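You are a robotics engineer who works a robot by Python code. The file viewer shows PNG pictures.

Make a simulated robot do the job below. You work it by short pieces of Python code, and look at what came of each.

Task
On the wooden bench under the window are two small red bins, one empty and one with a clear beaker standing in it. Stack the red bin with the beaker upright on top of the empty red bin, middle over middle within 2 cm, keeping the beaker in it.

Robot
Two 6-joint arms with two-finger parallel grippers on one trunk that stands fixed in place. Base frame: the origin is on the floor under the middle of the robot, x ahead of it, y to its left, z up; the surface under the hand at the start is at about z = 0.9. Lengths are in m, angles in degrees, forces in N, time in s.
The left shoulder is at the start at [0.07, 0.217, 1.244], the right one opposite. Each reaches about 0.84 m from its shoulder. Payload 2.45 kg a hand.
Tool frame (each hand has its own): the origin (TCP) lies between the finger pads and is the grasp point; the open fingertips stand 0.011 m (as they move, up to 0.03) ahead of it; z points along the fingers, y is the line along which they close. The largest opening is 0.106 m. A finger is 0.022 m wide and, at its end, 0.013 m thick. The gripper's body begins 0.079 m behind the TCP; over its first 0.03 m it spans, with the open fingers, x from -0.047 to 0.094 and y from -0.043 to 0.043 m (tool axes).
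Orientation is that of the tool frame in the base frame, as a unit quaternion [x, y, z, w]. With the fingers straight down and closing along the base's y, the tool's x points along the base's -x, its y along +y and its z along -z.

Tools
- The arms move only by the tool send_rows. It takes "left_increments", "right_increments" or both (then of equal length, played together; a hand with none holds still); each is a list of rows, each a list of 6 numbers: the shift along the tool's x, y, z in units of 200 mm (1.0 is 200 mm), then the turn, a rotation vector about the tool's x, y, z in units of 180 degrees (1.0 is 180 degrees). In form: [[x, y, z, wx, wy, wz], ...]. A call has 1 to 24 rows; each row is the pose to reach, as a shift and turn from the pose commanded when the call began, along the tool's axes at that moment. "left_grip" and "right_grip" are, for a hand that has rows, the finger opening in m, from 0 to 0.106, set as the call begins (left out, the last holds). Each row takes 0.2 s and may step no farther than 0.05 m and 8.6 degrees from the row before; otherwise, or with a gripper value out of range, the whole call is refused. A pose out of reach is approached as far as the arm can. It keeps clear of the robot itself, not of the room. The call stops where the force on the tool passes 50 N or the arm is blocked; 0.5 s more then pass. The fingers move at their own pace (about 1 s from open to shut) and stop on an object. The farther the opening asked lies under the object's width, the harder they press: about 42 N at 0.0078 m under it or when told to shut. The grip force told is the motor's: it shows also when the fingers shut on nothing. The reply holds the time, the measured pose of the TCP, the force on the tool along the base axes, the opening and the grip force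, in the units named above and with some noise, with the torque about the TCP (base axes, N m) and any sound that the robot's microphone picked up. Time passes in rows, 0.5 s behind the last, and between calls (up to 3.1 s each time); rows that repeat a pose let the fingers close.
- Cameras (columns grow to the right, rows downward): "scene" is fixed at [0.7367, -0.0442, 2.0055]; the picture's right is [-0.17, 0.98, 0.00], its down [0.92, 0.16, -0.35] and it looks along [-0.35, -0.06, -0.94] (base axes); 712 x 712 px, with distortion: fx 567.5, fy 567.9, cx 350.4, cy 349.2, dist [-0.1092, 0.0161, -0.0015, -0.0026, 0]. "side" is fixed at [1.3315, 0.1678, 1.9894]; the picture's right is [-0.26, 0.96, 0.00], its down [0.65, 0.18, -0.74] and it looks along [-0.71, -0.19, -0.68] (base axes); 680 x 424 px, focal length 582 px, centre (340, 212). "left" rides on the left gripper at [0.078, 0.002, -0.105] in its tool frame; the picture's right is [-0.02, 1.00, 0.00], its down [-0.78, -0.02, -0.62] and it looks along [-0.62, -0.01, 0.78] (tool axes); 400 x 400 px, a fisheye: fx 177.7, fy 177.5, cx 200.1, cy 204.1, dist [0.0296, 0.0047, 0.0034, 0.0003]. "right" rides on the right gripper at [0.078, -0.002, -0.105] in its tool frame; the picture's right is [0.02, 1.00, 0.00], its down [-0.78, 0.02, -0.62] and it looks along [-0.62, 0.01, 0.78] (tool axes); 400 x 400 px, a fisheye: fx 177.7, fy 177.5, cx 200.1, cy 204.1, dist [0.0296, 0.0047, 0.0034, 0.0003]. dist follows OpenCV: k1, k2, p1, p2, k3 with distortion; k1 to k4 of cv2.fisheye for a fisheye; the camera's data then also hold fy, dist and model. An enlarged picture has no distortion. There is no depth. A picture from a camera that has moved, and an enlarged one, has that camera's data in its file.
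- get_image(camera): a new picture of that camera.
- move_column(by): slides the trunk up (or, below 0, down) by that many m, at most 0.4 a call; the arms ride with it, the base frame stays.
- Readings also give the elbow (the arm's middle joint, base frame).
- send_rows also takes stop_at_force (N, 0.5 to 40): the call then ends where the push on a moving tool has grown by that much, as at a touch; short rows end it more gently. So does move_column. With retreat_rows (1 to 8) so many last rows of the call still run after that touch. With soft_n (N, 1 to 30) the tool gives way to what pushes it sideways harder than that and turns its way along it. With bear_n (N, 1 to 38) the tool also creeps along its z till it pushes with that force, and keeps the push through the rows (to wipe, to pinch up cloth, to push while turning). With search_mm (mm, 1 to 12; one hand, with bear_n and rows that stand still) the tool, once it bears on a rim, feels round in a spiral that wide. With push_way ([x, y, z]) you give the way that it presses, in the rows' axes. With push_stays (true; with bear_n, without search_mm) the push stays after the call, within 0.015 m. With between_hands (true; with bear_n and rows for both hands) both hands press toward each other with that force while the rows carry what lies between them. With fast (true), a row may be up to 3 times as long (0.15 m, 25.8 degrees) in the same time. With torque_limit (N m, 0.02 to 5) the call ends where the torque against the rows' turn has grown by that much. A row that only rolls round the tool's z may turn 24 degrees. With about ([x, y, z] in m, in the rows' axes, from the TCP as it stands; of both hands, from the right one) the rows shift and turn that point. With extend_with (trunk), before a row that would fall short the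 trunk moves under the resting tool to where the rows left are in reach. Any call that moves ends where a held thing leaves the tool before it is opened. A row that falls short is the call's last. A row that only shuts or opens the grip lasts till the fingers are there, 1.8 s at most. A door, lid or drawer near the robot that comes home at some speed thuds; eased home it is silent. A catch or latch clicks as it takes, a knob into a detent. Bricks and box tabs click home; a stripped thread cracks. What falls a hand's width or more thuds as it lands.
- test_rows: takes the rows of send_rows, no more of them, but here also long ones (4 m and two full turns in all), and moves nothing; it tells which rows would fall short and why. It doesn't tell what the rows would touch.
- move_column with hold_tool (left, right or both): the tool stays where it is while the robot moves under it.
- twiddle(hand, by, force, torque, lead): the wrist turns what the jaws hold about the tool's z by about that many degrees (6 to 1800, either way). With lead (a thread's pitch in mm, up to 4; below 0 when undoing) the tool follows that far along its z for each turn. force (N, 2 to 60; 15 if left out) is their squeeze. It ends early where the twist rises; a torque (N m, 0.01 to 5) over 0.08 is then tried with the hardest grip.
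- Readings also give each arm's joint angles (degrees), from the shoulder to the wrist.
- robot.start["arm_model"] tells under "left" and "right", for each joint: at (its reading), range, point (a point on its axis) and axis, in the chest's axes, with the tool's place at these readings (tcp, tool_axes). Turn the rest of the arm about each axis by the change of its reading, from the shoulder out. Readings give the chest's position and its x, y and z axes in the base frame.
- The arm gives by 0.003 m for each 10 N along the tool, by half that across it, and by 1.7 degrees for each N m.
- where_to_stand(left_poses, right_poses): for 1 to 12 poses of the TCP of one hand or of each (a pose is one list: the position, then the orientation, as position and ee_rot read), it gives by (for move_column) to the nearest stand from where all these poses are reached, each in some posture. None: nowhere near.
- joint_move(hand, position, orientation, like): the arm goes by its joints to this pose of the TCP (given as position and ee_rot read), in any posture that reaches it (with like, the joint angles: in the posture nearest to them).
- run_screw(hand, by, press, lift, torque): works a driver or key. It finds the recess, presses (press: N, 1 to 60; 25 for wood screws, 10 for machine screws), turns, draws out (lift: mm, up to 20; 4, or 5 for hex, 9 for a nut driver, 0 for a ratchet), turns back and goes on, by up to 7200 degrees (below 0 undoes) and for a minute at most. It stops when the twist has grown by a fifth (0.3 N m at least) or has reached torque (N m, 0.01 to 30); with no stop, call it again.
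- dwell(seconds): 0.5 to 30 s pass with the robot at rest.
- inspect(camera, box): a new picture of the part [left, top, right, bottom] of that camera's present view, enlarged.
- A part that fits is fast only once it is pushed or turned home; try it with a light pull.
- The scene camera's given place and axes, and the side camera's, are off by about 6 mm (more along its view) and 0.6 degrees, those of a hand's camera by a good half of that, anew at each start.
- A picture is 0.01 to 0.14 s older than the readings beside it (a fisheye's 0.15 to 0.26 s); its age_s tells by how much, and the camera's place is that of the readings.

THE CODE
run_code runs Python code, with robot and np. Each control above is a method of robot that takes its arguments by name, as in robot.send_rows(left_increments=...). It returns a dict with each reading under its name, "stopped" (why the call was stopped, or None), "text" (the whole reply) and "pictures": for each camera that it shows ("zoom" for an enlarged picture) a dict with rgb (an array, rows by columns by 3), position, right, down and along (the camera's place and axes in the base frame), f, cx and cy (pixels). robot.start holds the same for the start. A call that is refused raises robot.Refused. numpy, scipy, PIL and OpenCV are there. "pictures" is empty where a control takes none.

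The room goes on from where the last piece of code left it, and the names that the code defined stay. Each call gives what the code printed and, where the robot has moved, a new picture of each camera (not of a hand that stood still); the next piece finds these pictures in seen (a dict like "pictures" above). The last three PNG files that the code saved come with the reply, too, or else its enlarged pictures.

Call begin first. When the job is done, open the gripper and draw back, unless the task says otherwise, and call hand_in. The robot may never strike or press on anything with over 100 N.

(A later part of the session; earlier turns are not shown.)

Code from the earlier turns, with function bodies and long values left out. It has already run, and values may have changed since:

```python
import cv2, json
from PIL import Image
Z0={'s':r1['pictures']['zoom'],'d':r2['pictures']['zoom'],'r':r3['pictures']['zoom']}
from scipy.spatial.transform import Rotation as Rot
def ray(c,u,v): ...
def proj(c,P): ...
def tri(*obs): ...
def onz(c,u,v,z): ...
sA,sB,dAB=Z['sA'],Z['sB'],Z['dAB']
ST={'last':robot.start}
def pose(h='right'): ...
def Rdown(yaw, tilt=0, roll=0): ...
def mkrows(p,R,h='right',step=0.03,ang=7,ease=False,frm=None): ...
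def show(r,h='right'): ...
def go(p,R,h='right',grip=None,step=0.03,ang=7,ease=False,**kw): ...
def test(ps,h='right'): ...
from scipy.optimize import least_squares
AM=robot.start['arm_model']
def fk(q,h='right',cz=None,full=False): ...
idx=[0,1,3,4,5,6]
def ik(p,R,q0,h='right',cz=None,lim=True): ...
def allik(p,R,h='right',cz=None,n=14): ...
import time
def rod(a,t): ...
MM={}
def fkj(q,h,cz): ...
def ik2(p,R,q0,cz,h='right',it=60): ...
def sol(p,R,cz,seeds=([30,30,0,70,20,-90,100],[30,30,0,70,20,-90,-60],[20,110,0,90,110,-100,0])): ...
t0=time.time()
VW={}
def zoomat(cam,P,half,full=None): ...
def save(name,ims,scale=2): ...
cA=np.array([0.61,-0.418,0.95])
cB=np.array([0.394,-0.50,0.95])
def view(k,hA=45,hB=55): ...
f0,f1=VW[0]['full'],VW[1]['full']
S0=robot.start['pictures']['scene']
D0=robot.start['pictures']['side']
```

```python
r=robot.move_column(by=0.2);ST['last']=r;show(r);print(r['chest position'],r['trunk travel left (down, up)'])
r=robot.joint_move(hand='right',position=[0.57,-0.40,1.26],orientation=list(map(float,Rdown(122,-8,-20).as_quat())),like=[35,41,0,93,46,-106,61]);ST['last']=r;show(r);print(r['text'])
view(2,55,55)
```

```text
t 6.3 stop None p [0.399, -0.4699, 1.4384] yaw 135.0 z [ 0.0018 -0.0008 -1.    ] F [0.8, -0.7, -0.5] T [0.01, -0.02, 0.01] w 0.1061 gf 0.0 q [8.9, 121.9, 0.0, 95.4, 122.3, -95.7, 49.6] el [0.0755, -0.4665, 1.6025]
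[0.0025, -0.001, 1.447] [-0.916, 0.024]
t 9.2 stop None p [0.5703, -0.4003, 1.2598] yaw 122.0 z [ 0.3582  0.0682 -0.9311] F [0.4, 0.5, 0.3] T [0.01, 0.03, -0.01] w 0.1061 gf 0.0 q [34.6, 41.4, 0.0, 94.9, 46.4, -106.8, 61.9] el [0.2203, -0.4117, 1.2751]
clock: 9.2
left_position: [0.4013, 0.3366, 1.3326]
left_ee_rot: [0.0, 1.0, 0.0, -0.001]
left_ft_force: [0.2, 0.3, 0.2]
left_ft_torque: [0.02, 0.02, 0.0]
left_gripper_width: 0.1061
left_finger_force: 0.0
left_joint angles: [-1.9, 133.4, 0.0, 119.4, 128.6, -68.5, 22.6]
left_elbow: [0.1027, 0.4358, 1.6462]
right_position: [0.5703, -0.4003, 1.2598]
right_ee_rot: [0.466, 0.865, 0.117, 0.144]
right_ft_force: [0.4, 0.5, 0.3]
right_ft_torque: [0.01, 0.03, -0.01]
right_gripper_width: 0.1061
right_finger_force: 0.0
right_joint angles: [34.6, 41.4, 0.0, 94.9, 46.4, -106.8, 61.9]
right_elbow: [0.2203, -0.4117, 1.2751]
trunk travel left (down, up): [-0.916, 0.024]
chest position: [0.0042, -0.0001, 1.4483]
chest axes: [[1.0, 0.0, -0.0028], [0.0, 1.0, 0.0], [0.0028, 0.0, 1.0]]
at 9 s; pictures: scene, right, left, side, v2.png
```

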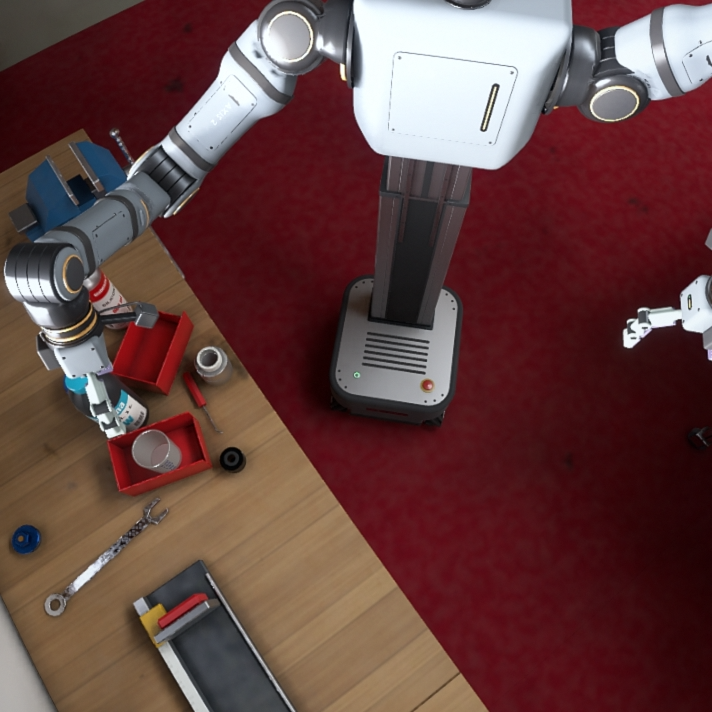

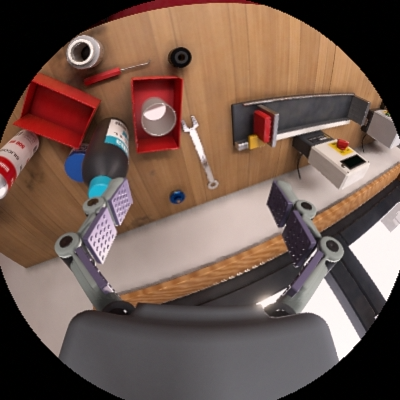

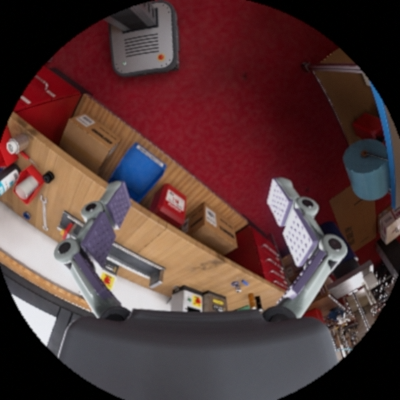

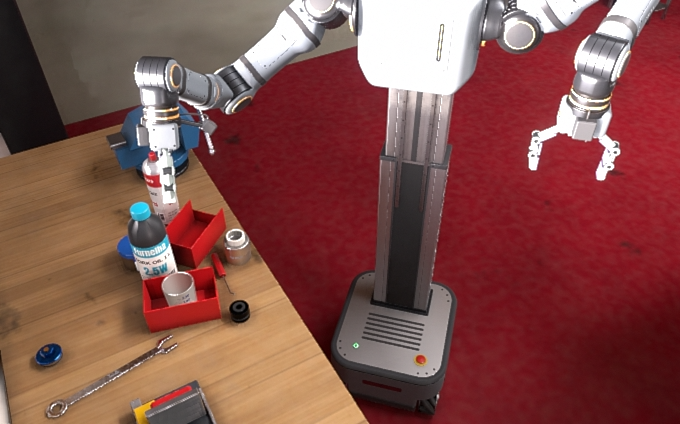

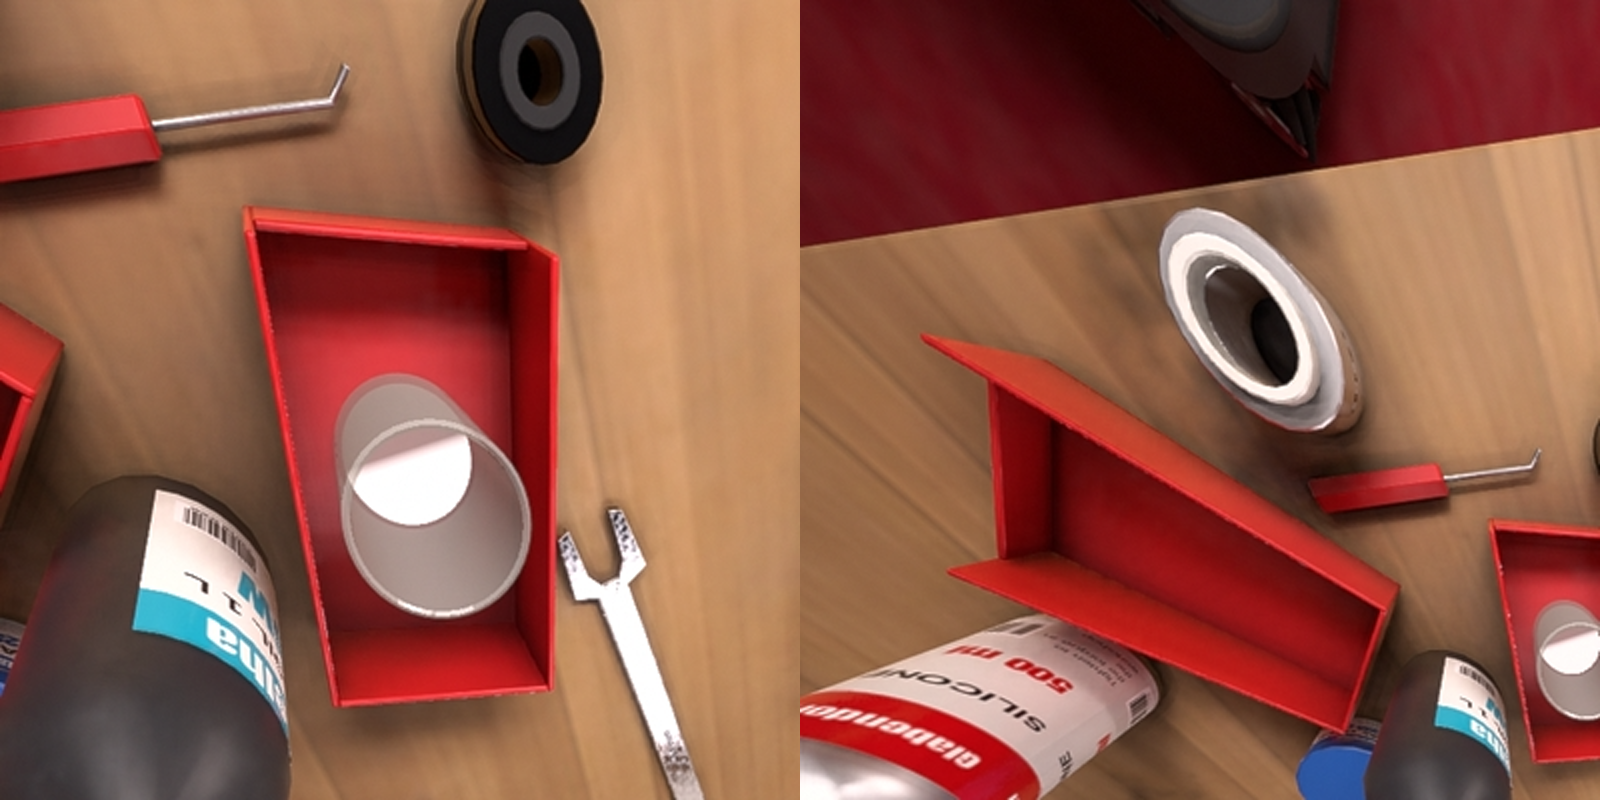

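```python
test([([0.61,-0.36,1.17],Rdown(122,-4,-12)),([0.61,-0.36,1.11],Rdown(122)),([0.59,-0.35,1.11],Rdown(77)),([0.57,-0.35,1.10],Rdown(32))])
go([0.61,-0.36,1.17],Rdown(122,-4,-12),ease=True)
go([0.61,-0.36,1.11],Rdown(122),ease=True)
view(3,65,55)
go([0.58,-0.35,1.10],Rdown(50),ease=True)
view(4,65,55)
```

```text
every row is in reach
t 10.8 stop None p [0.6083, -0.3588, 1.1715] yaw 122.2 z [ 0.2129  0.058  -0.9753] F [-0.3, -0.2, -0.4] T [-0.01, 0.01, -0.01] w 0.1061 gf 0.1 q [38.9, 23.6, 0.0, 79.1, 25.4, -106.6, 54.1] el [0.2635, -0.3351, 1.25]
t 13.2 stop None p [0.6113, -0.3604, 1.1088] yaw 121.9 z [-0.0012 -0.0062 -1.    ] F [-0.1, 0.2, 0.7] T [0.02, 0.0, -0.01] w 0.1061 gf 0.0 q [45.8, 17.1, 0.0, 58.6, 12.0, -105.2, 49.0] el [0.2965, -0.3033, 1.2705]
t 17.0 stop None p [0.5807, -0.3499, 1.1] yaw 49.8 z [-0.0008  0.0018 -1.    ] F [-0.6, 1.0, 0.2] T [0.0, -0.02, -0.04] w 0.1061 gf 0.0 q [37.4, 18.2, 0.0, 70.7, 15.4, -108.8, 124.0] el [0.2659, -0.3082, 1.2361]
at 17 s; pictures: scene, right, side, v3.png, v4.png
```

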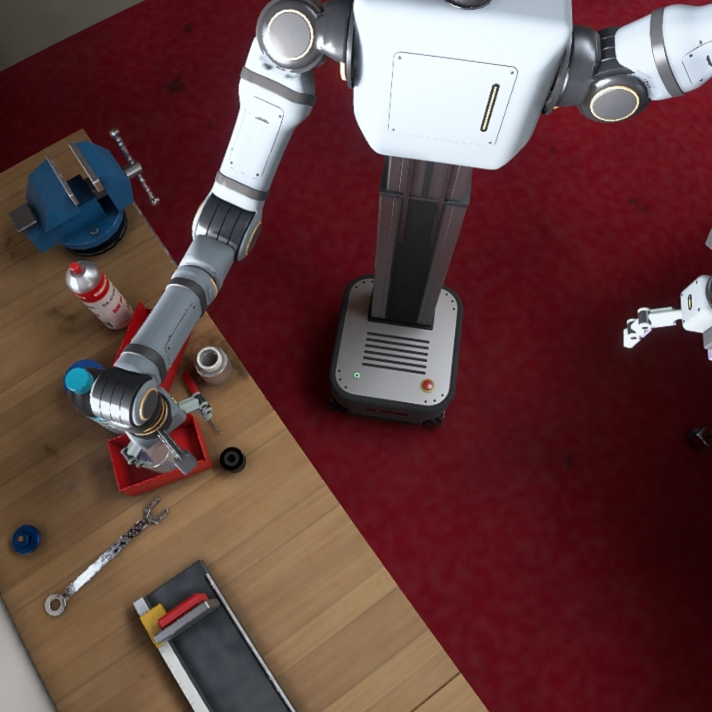

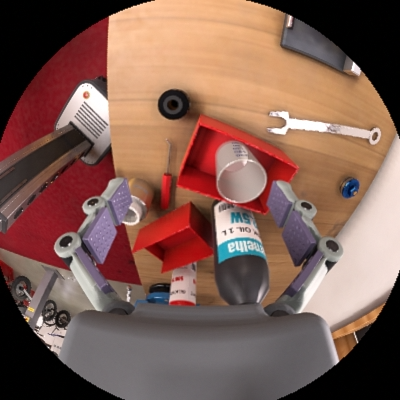

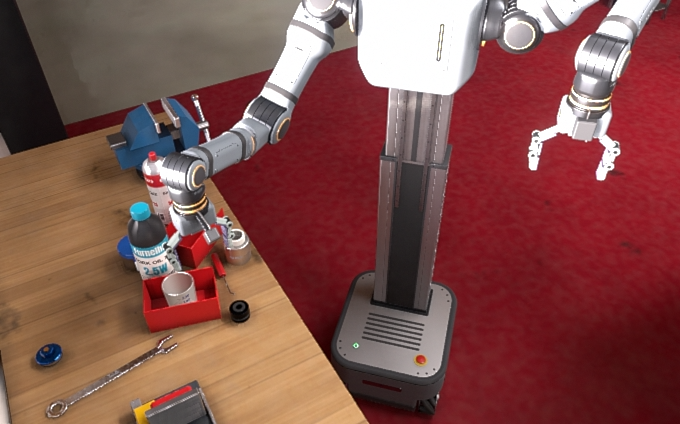

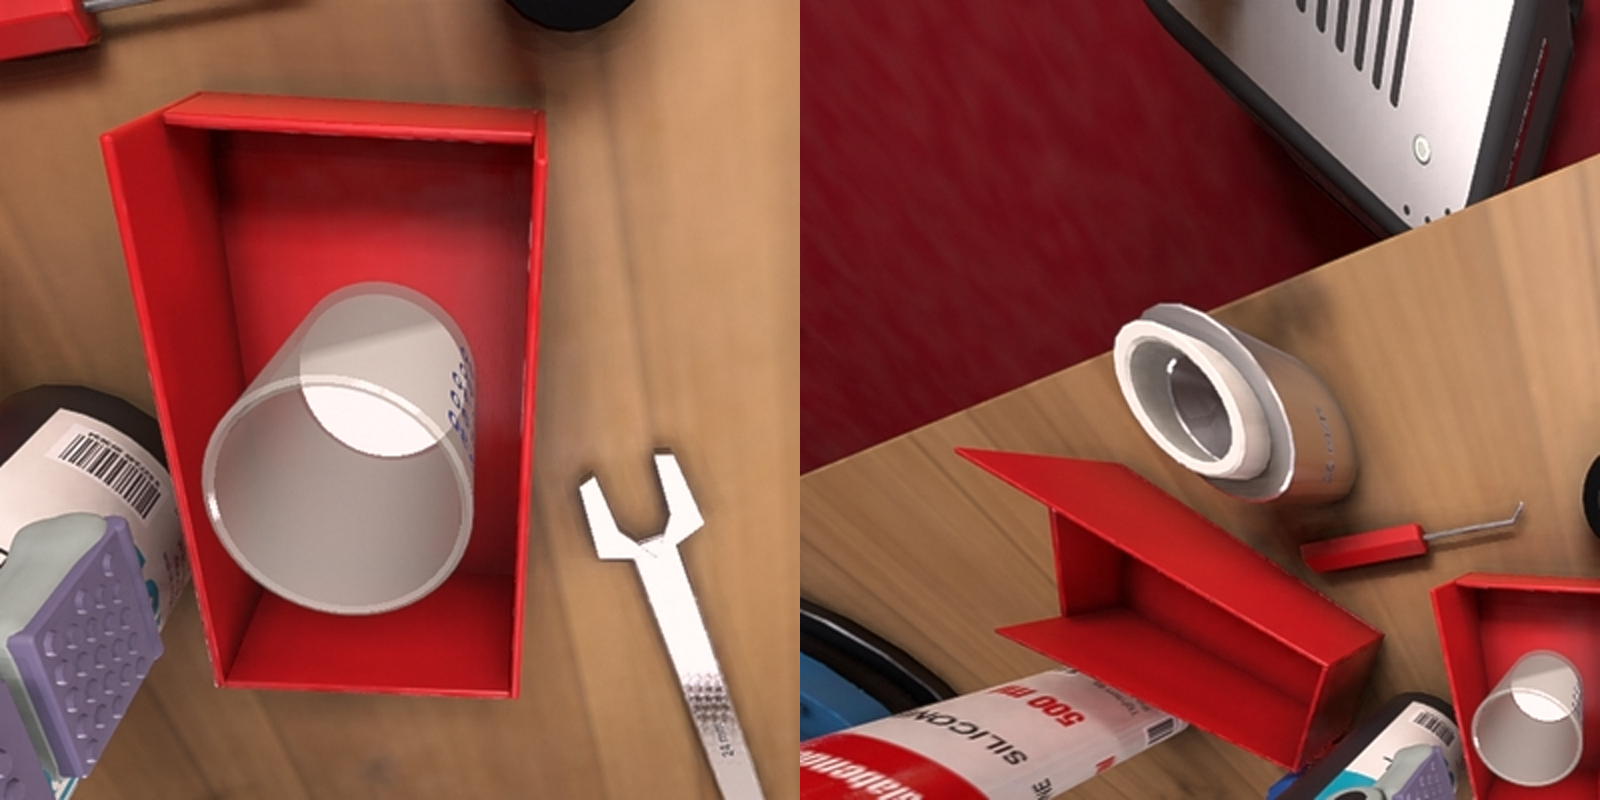

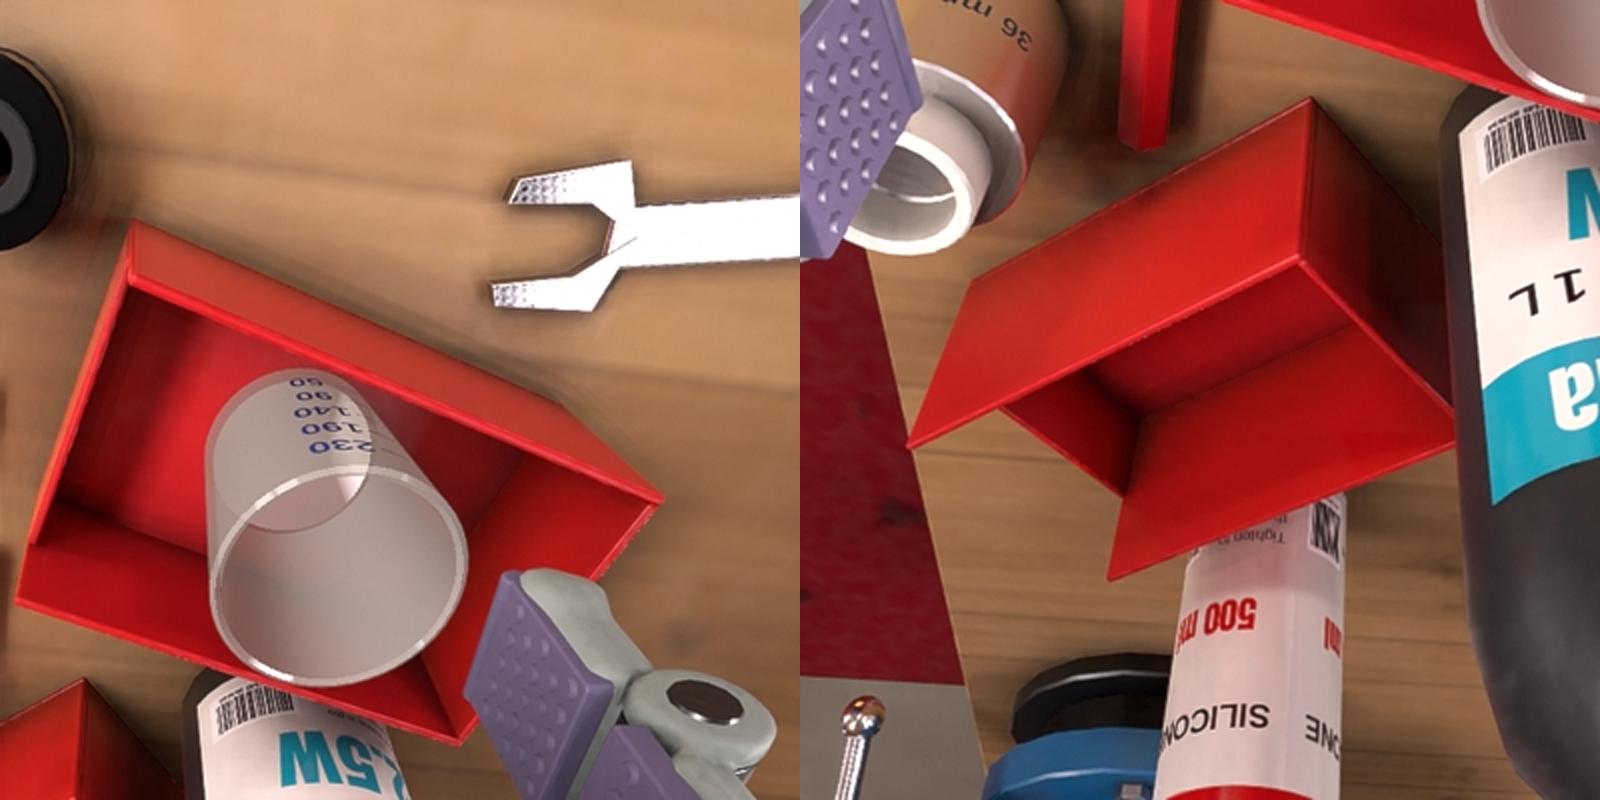

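```python
OBS=[]
def add(cam,kind,vid,b,d,sc=1,off=0):
    for k,(u,v) in d.items():OBS.append((cam,kind,vid,b,k,((u-off)/sc,v/sc)))
hv={0:(dict(FPB=(518,100),FPT=(567,210),FMT=(660,423),KMT=(248,579)),dict(FPT=(1090,178),FMT=(1391,227),KMT=(1298,673),KPT=(1059,652))),
1:(dict(FPB=(252,114),FMT=(622,268)),dict(FMT=(1146,118),FPT=(933,366),KMT=(1452,557),KPT=(1247,709))),
2:(dict(FPT=(243,232),FMT=(559,255),KMT=(553,691),KPT=(333,705)),dict(FMT=(921,334),FPT=(947,571),KPT=(1346,733),KMB=(1399,585))),
3:(dict(FPT=(102,134),KPT=(216,686),KMT=(518,698),FMB=(546,111),FPB=(198,92),FMT=(547,160)),dict(FMT=(955,448),FPT=(995,631),KMB=(1384,636),KMT=(1327,667),KPT=(1310,769))),
4:(dict(FMB=(133,219),FPT=(16,603),KMT=(664,499),KPT=(460,745),KMB=(560,402)),dict(KMB=(1311,97),KMT=(1301,259),FMT=(907,447),FPT=(1109,580),FMB=(972,281)))}
for k,(a,b) in hv.items():
    add(VW[k]['A'],0,k,0,a,2);add(VW[k]['B'],0,k,1,b,2,800)
add(sA,1,-1,0,dict(KPT=(76,305),KMT=(136,573),FPT=(518,144),FMT=(591,399),FMB=(642,440),KMB=(219,600)))
add(sB,1,-1,1,dict(FPT=(298,100),FMT=(562,160),KMT=(397,587),KPT=(121,515),KMB=(466,648),FMB=(619,246)))
add(dAB,2,-1,0,dict(KPT=(196,258),KMT=(200,357),FPT=(407,216),FMT=(423,307),FMB=(434,373),KMB=(221,418)))
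add(dAB,2,-1,1,dict(FPT=(339,14),FMT=(439,38),KMT=(344,163),KMB=(358,224),FMB=(450,101)))
def corr(c,d):
    M=np.c_[c['right'],c['down'],c['along']];M2=M@Rot.from_rotvec(d[3:]).as_matrix()
    o=dict(c);o['position']=c['position']+M@d[:3];o['right'],o['down'],o['along']=M2.T;return o
def corner(b,k):
    x,y,ps,L,W,H,z0=b;u=np.array([np.cos(ps),np.sin(ps),0]);v=np.array([-u[1],u[0],0])
    return np.array([x,y,z0+(H if k[2]=='T' else 0)])+u*L/2*(1 if k[0]=='F' else -1)+v*W/2*(1 if k[1]=='P' else -1)
def unpack(x):
    return [np.r_[x[0:6],x[12]],np.r_[x[6:12],x[12]]],x[13:31].reshape(3,6),x[31:].reshape(-1,6)
def res(x,raw=False):
    B,C,V=unpack(x);o=[]
    for cam,kind,vid,b,k,uv in OBS:
        c=corr(cam,C[kind]+(V[vid] if vid>=0 else 0))
        o.append((proj(c,corner(B[b],k))[0]-uv)/(0.8 if kind==0 else 1.3))
    if raw:return np.array(o)
    pr=[C[0]/np.r_[[.0035]*3,[.006]*3],C[1]/np.r_[.006,.006,.01,[.0105]*3],C[2]/np.r_[.006,.006,.01,[.0105]*3],(V/np.r_[[.0004]*3,[.002]*3]).ravel()]
    return np.r_[np.ravel(o),np.concatenate(pr)]
x0=np.r_[.61,-.418,np.radians(122),.16,.1,.075,.394,-.5,np.radians(175),.16,.1,.075,.9,np.zeros(18+30)]
s=least_squares(res,x0,loss='soft_l1',x_scale=0.01);BN,CC,VV=unpack(s.x)
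sd=np.sqrt(np.diag(np.linalg.inv(s.jac.T@s.jac)))
for b in BN:print(b,np.degrees(b[2]))
print(sd[:13]);print(CC);print(VV);rr=res(s.x,True);print(np.sqrt((rr**2).mean()),np.abs(rr).max())
```

```text
[ 0.5914 -0.4248  2.1024  0.1584  0.0983  0.0736  0.9076] 120.4609896169324
[ 0.3857 -0.4984  3.0599  0.1583  0.0976  0.0737  0.9076] 175.31773045621844
[0.0006 0.0008 0.0034 0.0006 0.0005 0.0006 0.0007 0.0009 0.0034 0.0006 0.0004 0.0006 0.0033]
[[ 0.0004  0.0045  0.0044  0.0057 -0.0036 -0.0046]
 [ 0.0101 -0.0021  0.0107  0.0113  0.0001  0.0137]
 [-0.0038 -0.0017  0.0051  0.0118 -0.0062  0.0046]]
[[-0.0001 -0.0001 -0.      0.0008 -0.0006  0.0002]
 [ 0.0001  0.      0.0001 -0.0007  0.      0.0033]
 [ 0.0001  0.0001 -0.0002  0.0003 -0.0012 -0.0013]
 [-0.0001  0.      0.0001 -0.0004 -0.0002  0.0005]
 [-0.0001 -0.0001  0.      0.0005  0.0022 -0.0039]]
1.275808692980093 9.603800010336982
at 17 s; pictures: none, as the robot has not moved
```

```python
bad=[i for i in range(len(OBS)) if np.abs(rr[i]).max()>4];print([(OBS[i][1:5],rr[i]) for i in bad])
OBS[:]=[o for i,o in enumerate(OBS) if i not in bad]
s=least_squares(res,s.x,loss='soft_l1',x_scale=0.01);BN,CC,VV=unpack(s.x)
for b in BN:print(b,np.degrees(b[2]))
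def K(c,kind):return corr(c,CC[kind])
print('cap',tri((K(VW[0]['A'],0),108/2,628/2),(K(Z0['s'],1),98,319),(K(dAB,2),187,41),(K(f1,0),231,222.5)))
print('can tip',tri((K(f0,0),138,117),(K(f1,0),96,172),(K(S0,1),74,267),(K(D0,2),152,154)))
print('beaker top',tri((K(sA,1),314,344),(K(dAB,2),303,268),(K(VW[0]['A'],0),402/2,446/2),(K(VW[2]['A'],0),436/2,519/2),(K(VW[3]['A'],0),338/2,495/2),(K(VW[4]['A'],0),340/2,576/2)))
uA=np.array([np.cos(BN[0][2]),np.sin(BN[0][2]),0]);vA=np.array([-uA[1],uA[0],0]);pA=np.r_[BN[0][:2],0];yA=np.degrees(BN[0][2])
go(pA+0.02*uA+[0,0,1.08],Rdown(yA),ease=True)
view(5,75,55)
fz=robot.inspect(camera='right',box=[100,110,300,310])['pictures']['zoom'];VW[5]['F']=fz
save('v5.png',[VW[5]['A'],fz])
```

```text
[((0, 0, 1, 'FPT'), array([-0.5251,  5.9343])), ((0, 3, 1, 'KPT'), array([-9.6038,  1.6162]))]
[ 0.5914 -0.4247  2.1029  0.1583  0.0983  0.0735  0.908 ] 120.48478403931709
[ 0.3859 -0.4984  3.0606  0.1581  0.0977  0.0738  0.908 ] 175.35692610348949
cap (array([ 0.5231, -0.5211,  1.143 ]), [0.0017, 0.0008, 0.0003, 0.0023])
can tip (array([ 0.3173, -0.6081,  1.1284]), [0.0005, 0.0011, 0.001, 0.0001])
beaker top (array([ 0.5913, -0.4239,  0.9986]), [0.0013, 0.0007, 0.001, 0.0014, 0.0016, 0.0018])
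t 20.5 stop None p [0.5813, -0.4087, 1.0791] yaw 120.7 z [-0.0035  0.002  -1.    ] F [0.2, 1.0, 0.4] T [0.01, 0.01, 0.02] w 0.1061 gf 0.1 q [39.4, 23.7, 0.0, 61.4, 18.6, -102.5, 48.1] el [0.2674, -0.3356, 1.2516]
at 20 s; pictures: scene, right, side, v5.png
```

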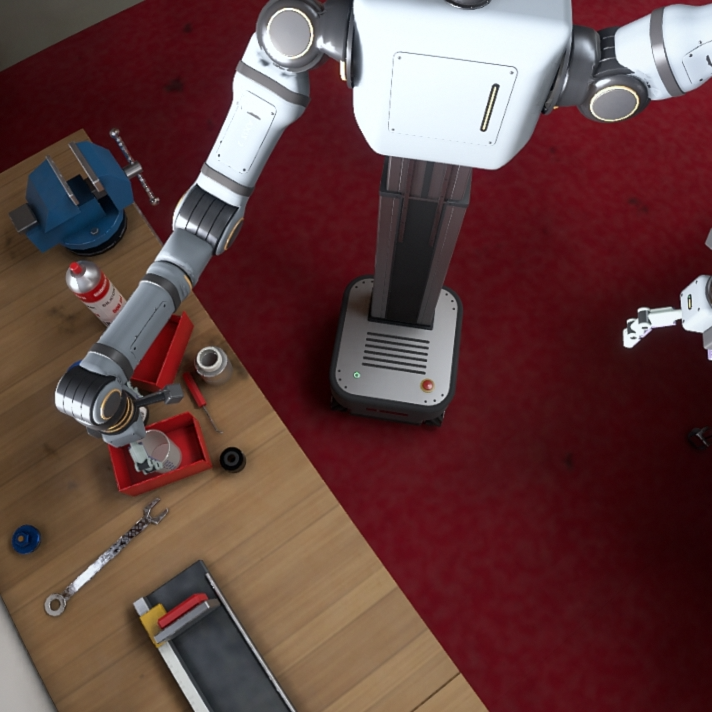

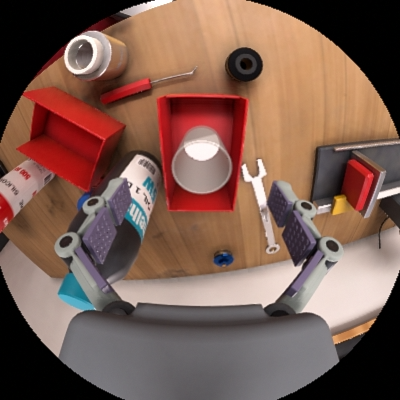

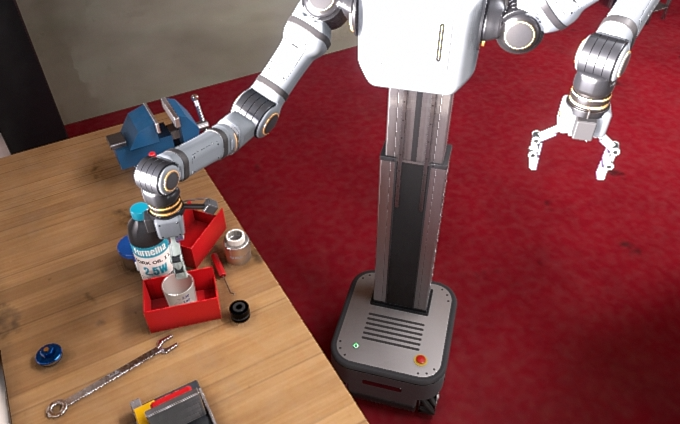

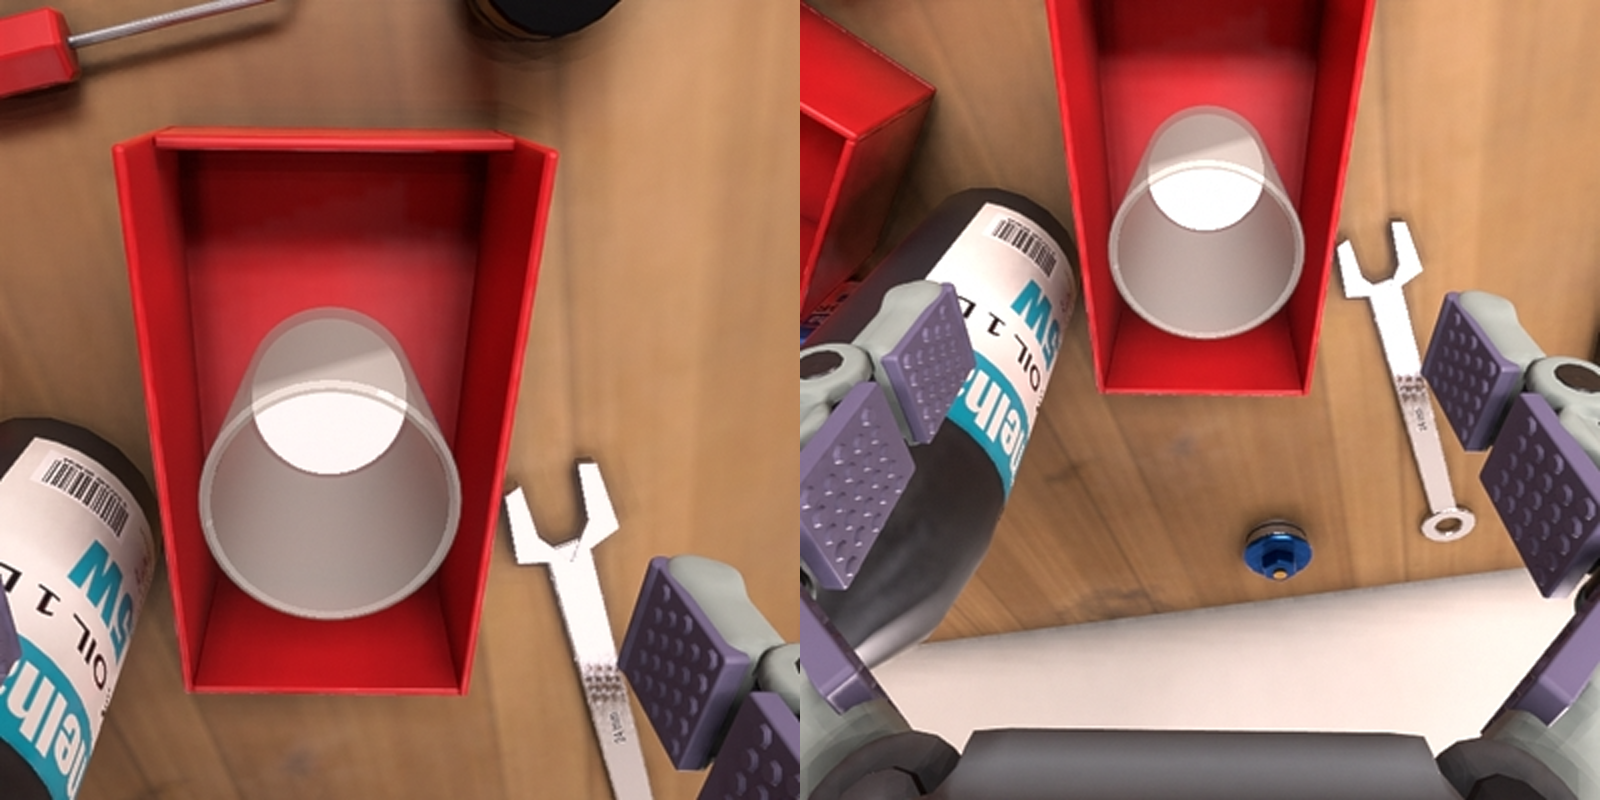

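```python
add(VW[5]['A'],0,5,0,dict(FPT=(113,147),FMT=(559,151),KMT=(468,694),KPT=(187,692)),2)
s=least_squares(res,np.r_[s.x,np.zeros(6)],loss='soft_l1',x_scale=0.01);BN,CC,VV=unpack(s.x)
for b in BN:print(b,np.degrees(b[2]))
print(CC[0],VV[5],res(s.x,True)[-4:])
p,R=pose();c=K(fz,0)
for nm,(u,v) in dict(Ln=(950,283),Lf=(976,365),Rn=(1449,293),Rf=(1422,372),Ln2=(893,358),Lf2=(928,443),Rn2=(1513,372),Rf2=(1478,451)).items():
    o,d=ray(c,(u-800)/2,v/2);o=R.inv().apply(o-p);d=R.inv().apply(d)
    xx=0.011 if nm[1]=='n' else -0.011
    print(nm,o+d*(xx-o[0])/d[0],o+d*((-.053 if nm[0]=='L' else .053)-o[1])/d[1])
uA=np.array([np.cos(BN[0][2]),np.sin(BN[0][2]),0]);vA=np.array([-uA[1],uA[0],0]);pA=np.r_[BN[0][:2],0];yA=np.degrees(BN[0][2])
bot=np.array([0.5231,-0.5211,0]);print('bottle u,v',(bot-pA)@uA,(bot-pA)@vA)
# bottle radius from silhouettes
for c,(u,v) in ((K(dAB,2),(156,120)),(K(dAB,2),(272,115)),(K(dAB,2),(190,235)),(K(dAB,2),(298,220)),(K(fz,0),((1010-800)/2,490/2)),(K(sA,1),(230,45))):
    o,d=ray(c,u,v);n=np.array([-d[1],d[0],0]);n/=np.linalg.norm(n);print('r',(bot-o)@n)
for cz in (1.40,1.42,1.447):print(cz,sol(pA+0.012*uA+[0,0,0.96],Rdown(yA),cz,seeds=([40,20,0,50,20,-90,40],)))
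for cz in (1.447,1.47):
  for pp,y in (([0.54,-0.36,1.02],120),([0.54,-0.36,1.06],125),([0.46,-0.36,1.06],150),([0.40,-0.39,1.06],170),([0.385,-0.45,1.06],170),([0.374,-0.497,1.06],170),([0.374,-0.497,1.035],170),([0.374,-0.497,1.08],170),([0.374,-0.497,1.10],170)):
    print(cz,pp,sol(pp,Rdown(y),cz,seeds=([10,50,0,90,50,-90,10],)))
```

```text
[ 0.5915 -0.4245  2.1049  0.1583  0.0983  0.0735  0.9074] 120.60242304774543
[ 0.3859 -0.4985  3.0614  0.1582  0.0977  0.0737  0.9074] 175.40747321271056
[ 0.0003  0.0041  0.0047  0.0055 -0.0033 -0.0042] [-0.0002 -0.      0.0001 -0.0003 -0.0101  0.0047] [[ 1.1818 -0.9716]
 [-0.2499  0.6073]
 [-1.1289  0.9485]
 [-0.6856 -0.4911]]
Ln [ 0.011  -0.0552  0.0065] [ 0.0135 -0.053   0.0021]
Lf [-0.011  -0.054   0.0053] [-0.0094 -0.053   0.0032]
Rn [0.011  0.0559 0.0063] [0.0142 0.053  0.0007]
Rf [-0.011   0.0554  0.0057] [-0.0073  0.053   0.0009]
Ln2 [ 0.011  -0.0559 -0.0212] [ 0.0143 -0.053  -0.0255]
Lf2 [-0.011  -0.0556 -0.0212] [-0.007  -0.053  -0.0251]
Rn2 [ 0.011   0.0579 -0.0221] [ 0.0163  0.053  -0.0289]
Rf2 [-0.011   0.0591 -0.0209] [-0.0024  0.053  -0.0293]
bottle u,v -0.048289779907430753 0.10804296315199394
r -0.038039593595367176
r 0.0424090326347374
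r -0.042023941644920286
r 0.03961354935740002
r -0.04531721097065363
r 0.04217161080866259
1.4 [[41, 21, 0, 46, 16, -90, 45]]
1.42 [[42, 21, 0, 41, 15, -86, 44]]
1.447 [[45, 20, 0, 32, 14, -79, 42]]
1.447 [0.54, -0.36, 1.02] [[26, 20, 0, 73, 18, -100, 54]]
1.447 [0.54, -0.36, 1.06] [[27, 22, 0, 78, 20, -107, 51]]
1.447 [0.46, -0.36, 1.06] [[10, 32, 0, 99, 33, -108, 35]]
1.447 [0.4, -0.39, 1.06] [[-6, 52, 0, 109, 52, -96, 25]]
1.447 [0.385, -0.45, 1.06] [[-17, 73, 0, 105, 70, -78, 24]]
1.447 [0.374, -0.497, 1.06] []
1.447 [0.374, -0.497, 1.035] [[-22, 77, 0, 97, 75, -70, 17]]
1.447 [0.374, -0.497, 1.08] []
1.447 [0.374, -0.497, 1.1] []
1.47 [0.54, -0.36, 1.02] [[26, 19, 0, 70, 17, -97, 53]]
1.47 [0.54, -0.36, 1.06] [[27, 21, 0, 76, 19, -103, 50]]
1.47 [0.46, -0.36, 1.06] [[9, 30, 0, 97, 31, -105, 34]]
1.47 [0.4, -0.39, 1.06] [[-6, 48, 0, 107, 48, -95, 22]]
1.47 [0.385, -0.45, 1.06] [[-14, 65, 0, 102, 63, -81, 21]]
1.47 [0.374, -0.497, 1.06] [[-23, 78, 0, 97, 75, -69, 17]]
1.47 [0.374, -0.497, 1.035] [[-17, 68, 0, 94, 67, -74, 14]]
1.47 [0.374, -0.497, 1.08] []
1.47 [0.374, -0.497, 1.1] []
at 20 s; pictures: none, as the robot has not moved
```

```python
TL=8
for cz in (1.37,1.39):print(cz,sol(pA+0.018*uA+[0,0,0.958],Rdown(yA,TL),cz,seeds=([40,20,0,50,20,-90,40],)))
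for pp,y in (([0.54,-0.36,1.06],125),([0.46,-0.36,1.06],150),([0.40,-0.39,1.06],170),([0.368,-0.497,1.06],170),([0.368,-0.497,1.035],170),([0.368,-0.497,1.08],170),([0.368,-0.497,1.10],170)):
    print(pp,sol(pp,Rdown(y,TL),1.47,seeds=([10,50,0,90,50,-90,10],)))
go(pA+0.018*uA+[0,0,1.09],Rdown(yA,TL),ease=True,ang=3)
r=robot.move_column(by=-0.065);ST['last']=r;show(r)
r=robot.dwell(seconds=1);ST['last']=r;show(r);print(r['chest position'])
def look(k,box=[80,60,320,300]):
    r=robot.dwell(seconds=0.6);ST['last']=r
    z=robot.inspect(camera='right',box=box)['pictures']['zoom']
    VW[k]=dict(A=z,p=np.array(r['right_position']),q=np.array(r['right_ee_rot']));return z
def overlay(c,bins,kind=0,sc=3,pts=()):
    im=cv2.resize(c['rgb'],None,fx=sc,fy=sc,interpolation=cv2.INTER_CUBIC);cc=K(c,kind)
    for b in bins:
        for k in ('FPT','FMT','KPT','KMT','FPB','FMB','KPB','KMB'):
            u,v=proj(cc,corner(b,k))[0]*sc
            if abs(u)<5e3 and abs(v)<5e3:cv2.circle(im,(int(round(u)),int(round(v))),2,(0,255,0) if k[2]=='T' else (0,255,255),-1)
    for P in pts:
        u,v=proj(cc,P)[0]*sc;cv2.circle(im,(int(round(u)),int(round(v))),2,(255,255,0),-1)
    return im
z=look(6,[90,70,310,290]);Image.fromarray(overlay(z,[BN[0]])).save('o6.png')
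```

```text
1.37 [[47, 23, 0, 40, 21, -96, 42]]
1.39 [[48, 22, 0, 35, 20, -92, 41]]
[0.54, -0.36, 1.06] [[31, 22, 0, 67, 25, -105, 48]]
[0.46, -0.36, 1.06] [[15, 28, 0, 89, 33, -111, 31]]
[0.4, -0.39, 1.06] [[2, 41, 0, 100, 44, -107, 17]]
[0.368, -0.497, 1.06] [[-9, 64, 0, 92, 65, -90, 11]]
[0.368, -0.497, 1.035] [[-7, 58, 0, 88, 60, -90, 9]]
[0.368, -0.497, 1.08] [[-11, 69, 0, 94, 71, -88, 13]]
[0.368, -0.497, 1.1] [[-13, 76, 0, 96, 77, -86, 15]]
t 21.9 stop None p [0.5827, -0.4088, 1.0911] yaw 120.5 z [-0.0703  0.1183 -0.9905] F [-0.9, 0.1, -0.6] T [-0.01, 0.0, 0.0] w 0.1061 gf 0.1 q [45.8, 24.8, 0.0, 51.7, 23.0, -105.2, 45.4] el [0.2838, -0.3398, 1.2734]
t 23.5 stop None p [0.5813, -0.4107, 1.0268] yaw 120.5 z [-0.0703  0.1183 -0.9905] F [0.3, 0.2, 0.0] T [0.02, 0.02, -0.03] w 0.1061 gf 0.0 q [45.7, 24.8, 0.0, 51.7, 23.0, -105.2, 45.3] el [0.2859, -0.3436, 1.2102]
t 24.5 stop None p [0.5812, -0.4099, 1.0257] yaw 120.5 z [-0.0703  0.1183 -0.9905] F [-0.1, 0.8, 0.1] T [-0.02, -0.02, -0.02] w 0.1061 gf 0.0 q [45.8, 24.7, 0.0, 51.7, 22.9, -105.1, 45.3] el [0.2837, -0.341, 1.2135]
[0.0048, 0.0004, 1.3833]
at 25 s; pictures: scene, right, left, side, o6.png
```

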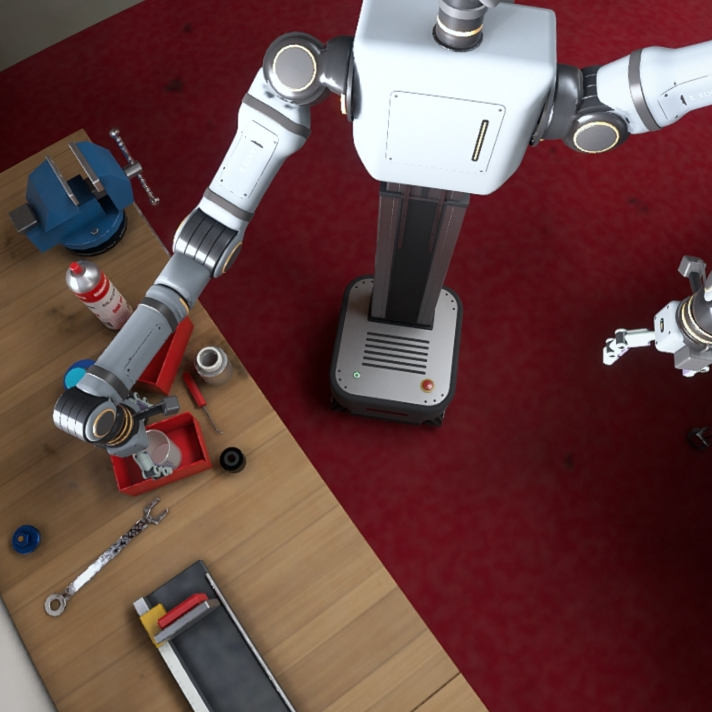

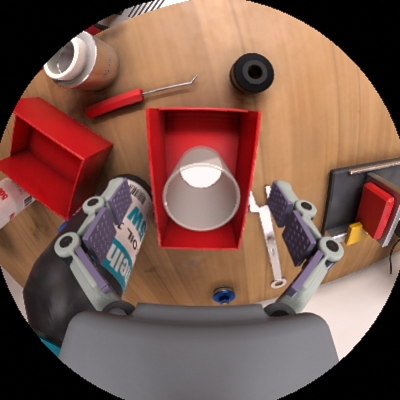

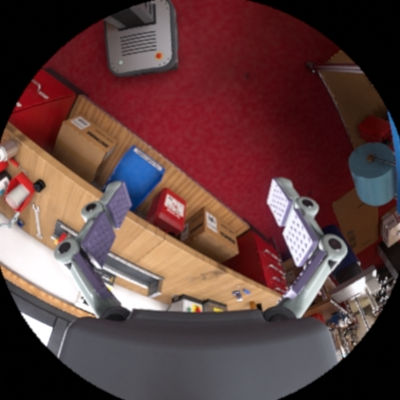

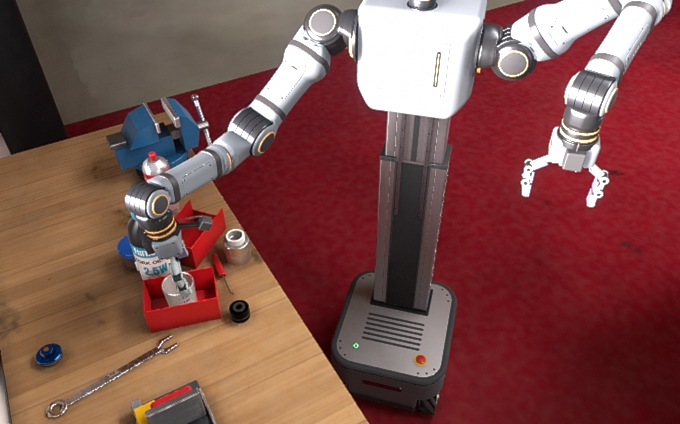

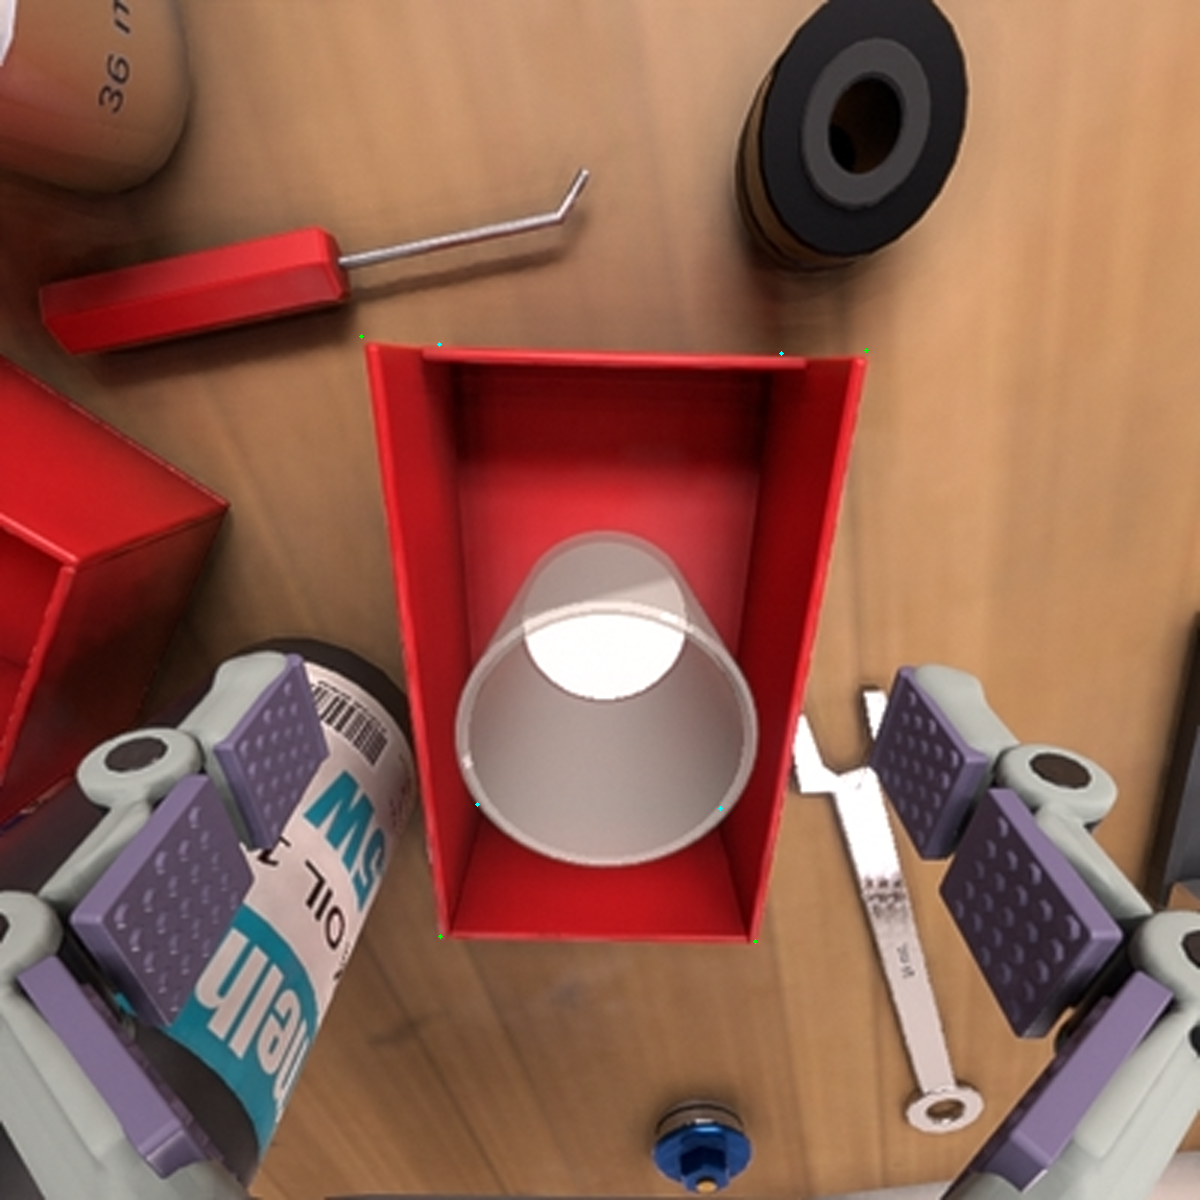

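```python
add(VW[6]['A'],0,6,0,dict(FPT=(366,343),FMT=(866,359),KPT=(441,938),KMT=(756,942)),3)
s=least_squares(res,np.r_[s.x,np.zeros(6)],loss='soft_l1',x_scale=0.01);BN,CC,VV=unpack(s.x)
for b in BN:print(b,np.degrees(b[2]))
print(CC[0],VV[5:],res(s.x,True)[-4:])
def intool(k,pts,zr,sc=3):
    c=K(VW[k]['A'],0);p=VW[k]['p'];R=Rot.from_quat(VW[k]['q'])
    return np.array([R.inv().apply(onz(c,u/sc,v/sc,zr)-p) for u,v in pts])
zr=BN[0][5]+BN[0][6]
print(intool(6,[(366,343),(866,359),(441,938),(756,942)],zr))
uA=np.array([np.cos(BN[0][2]),np.sin(BN[0][2]),0]);vA=np.array([-uA[1],uA[0],0]);pA=np.r_[BN[0][:2],0];yA=np.degrees(BN[0][2])
go(pA+0.018*uA+[0,0,zr+0.017],Rdown(yA,TL),step=0.006,stop_at_force=3)
z=look(7,[90,70,310,290]);Image.fromarray(overlay(z,[BN[0]])).save('o7.png');show(ST['last'])
p,R=pose();print((p-pA)@uA,(p-pA)@vA)
```

```text
[ 0.5918 -0.4245  2.105   0.1587  0.0986  0.0736  0.9044] 120.60665196775999
[ 0.3858 -0.4986  3.0614  0.1584  0.0979  0.0739  0.9044] 175.40716618872796
[ 0.0002  0.0023  0.0062  0.0052 -0.0033 -0.0045] [[-0.0001  0.0001  0.0002 -0.0009 -0.0091  0.0053]
 [-0.0001 -0.0002 -0.0002  0.001   0.     -0.0004]] [[-0.5188  0.0892]
 [ 0.1915 -1.0496]
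 [ 0.2036 -0.2436]
 [-0.1041  0.5153]]
[[ 0.0537 -0.0473  0.0555]
 [ 0.0534  0.0509  0.0554]
 [-0.1037 -0.0476  0.0337]
 [-0.1028  0.0512  0.0337]]
t 27.4 stop None p [0.5843, -0.4072, 0.995] yaw 120.5 z [-0.0703  0.1183 -0.9905] F [-0.3, 0.2, 0.1] T [-0.01, 0.01, 0.0] w 0.1061 gf 0.1 q [45.8, 23.6, 0.0, 46.5, 21.7, -100.1, 44.1] el [0.289, -0.3368, 1.2113]
t 28.0 stop None p [0.5841, -0.4071, 0.9948] yaw 120.5 z [-0.0703  0.1183 -0.9905] F [0.0, 0.4, -0.9] T [-0.03, -0.02, -0.04] w 0.1061 gf 0.1 q [45.8, 23.6, 0.0, 46.5, 21.8, -100.1, 44.1] el [0.2839, -0.3375, 1.2115]
0.018904045656904428 -0.002278185424970318
at 28 s; pictures: scene, right, side, o7.png
```

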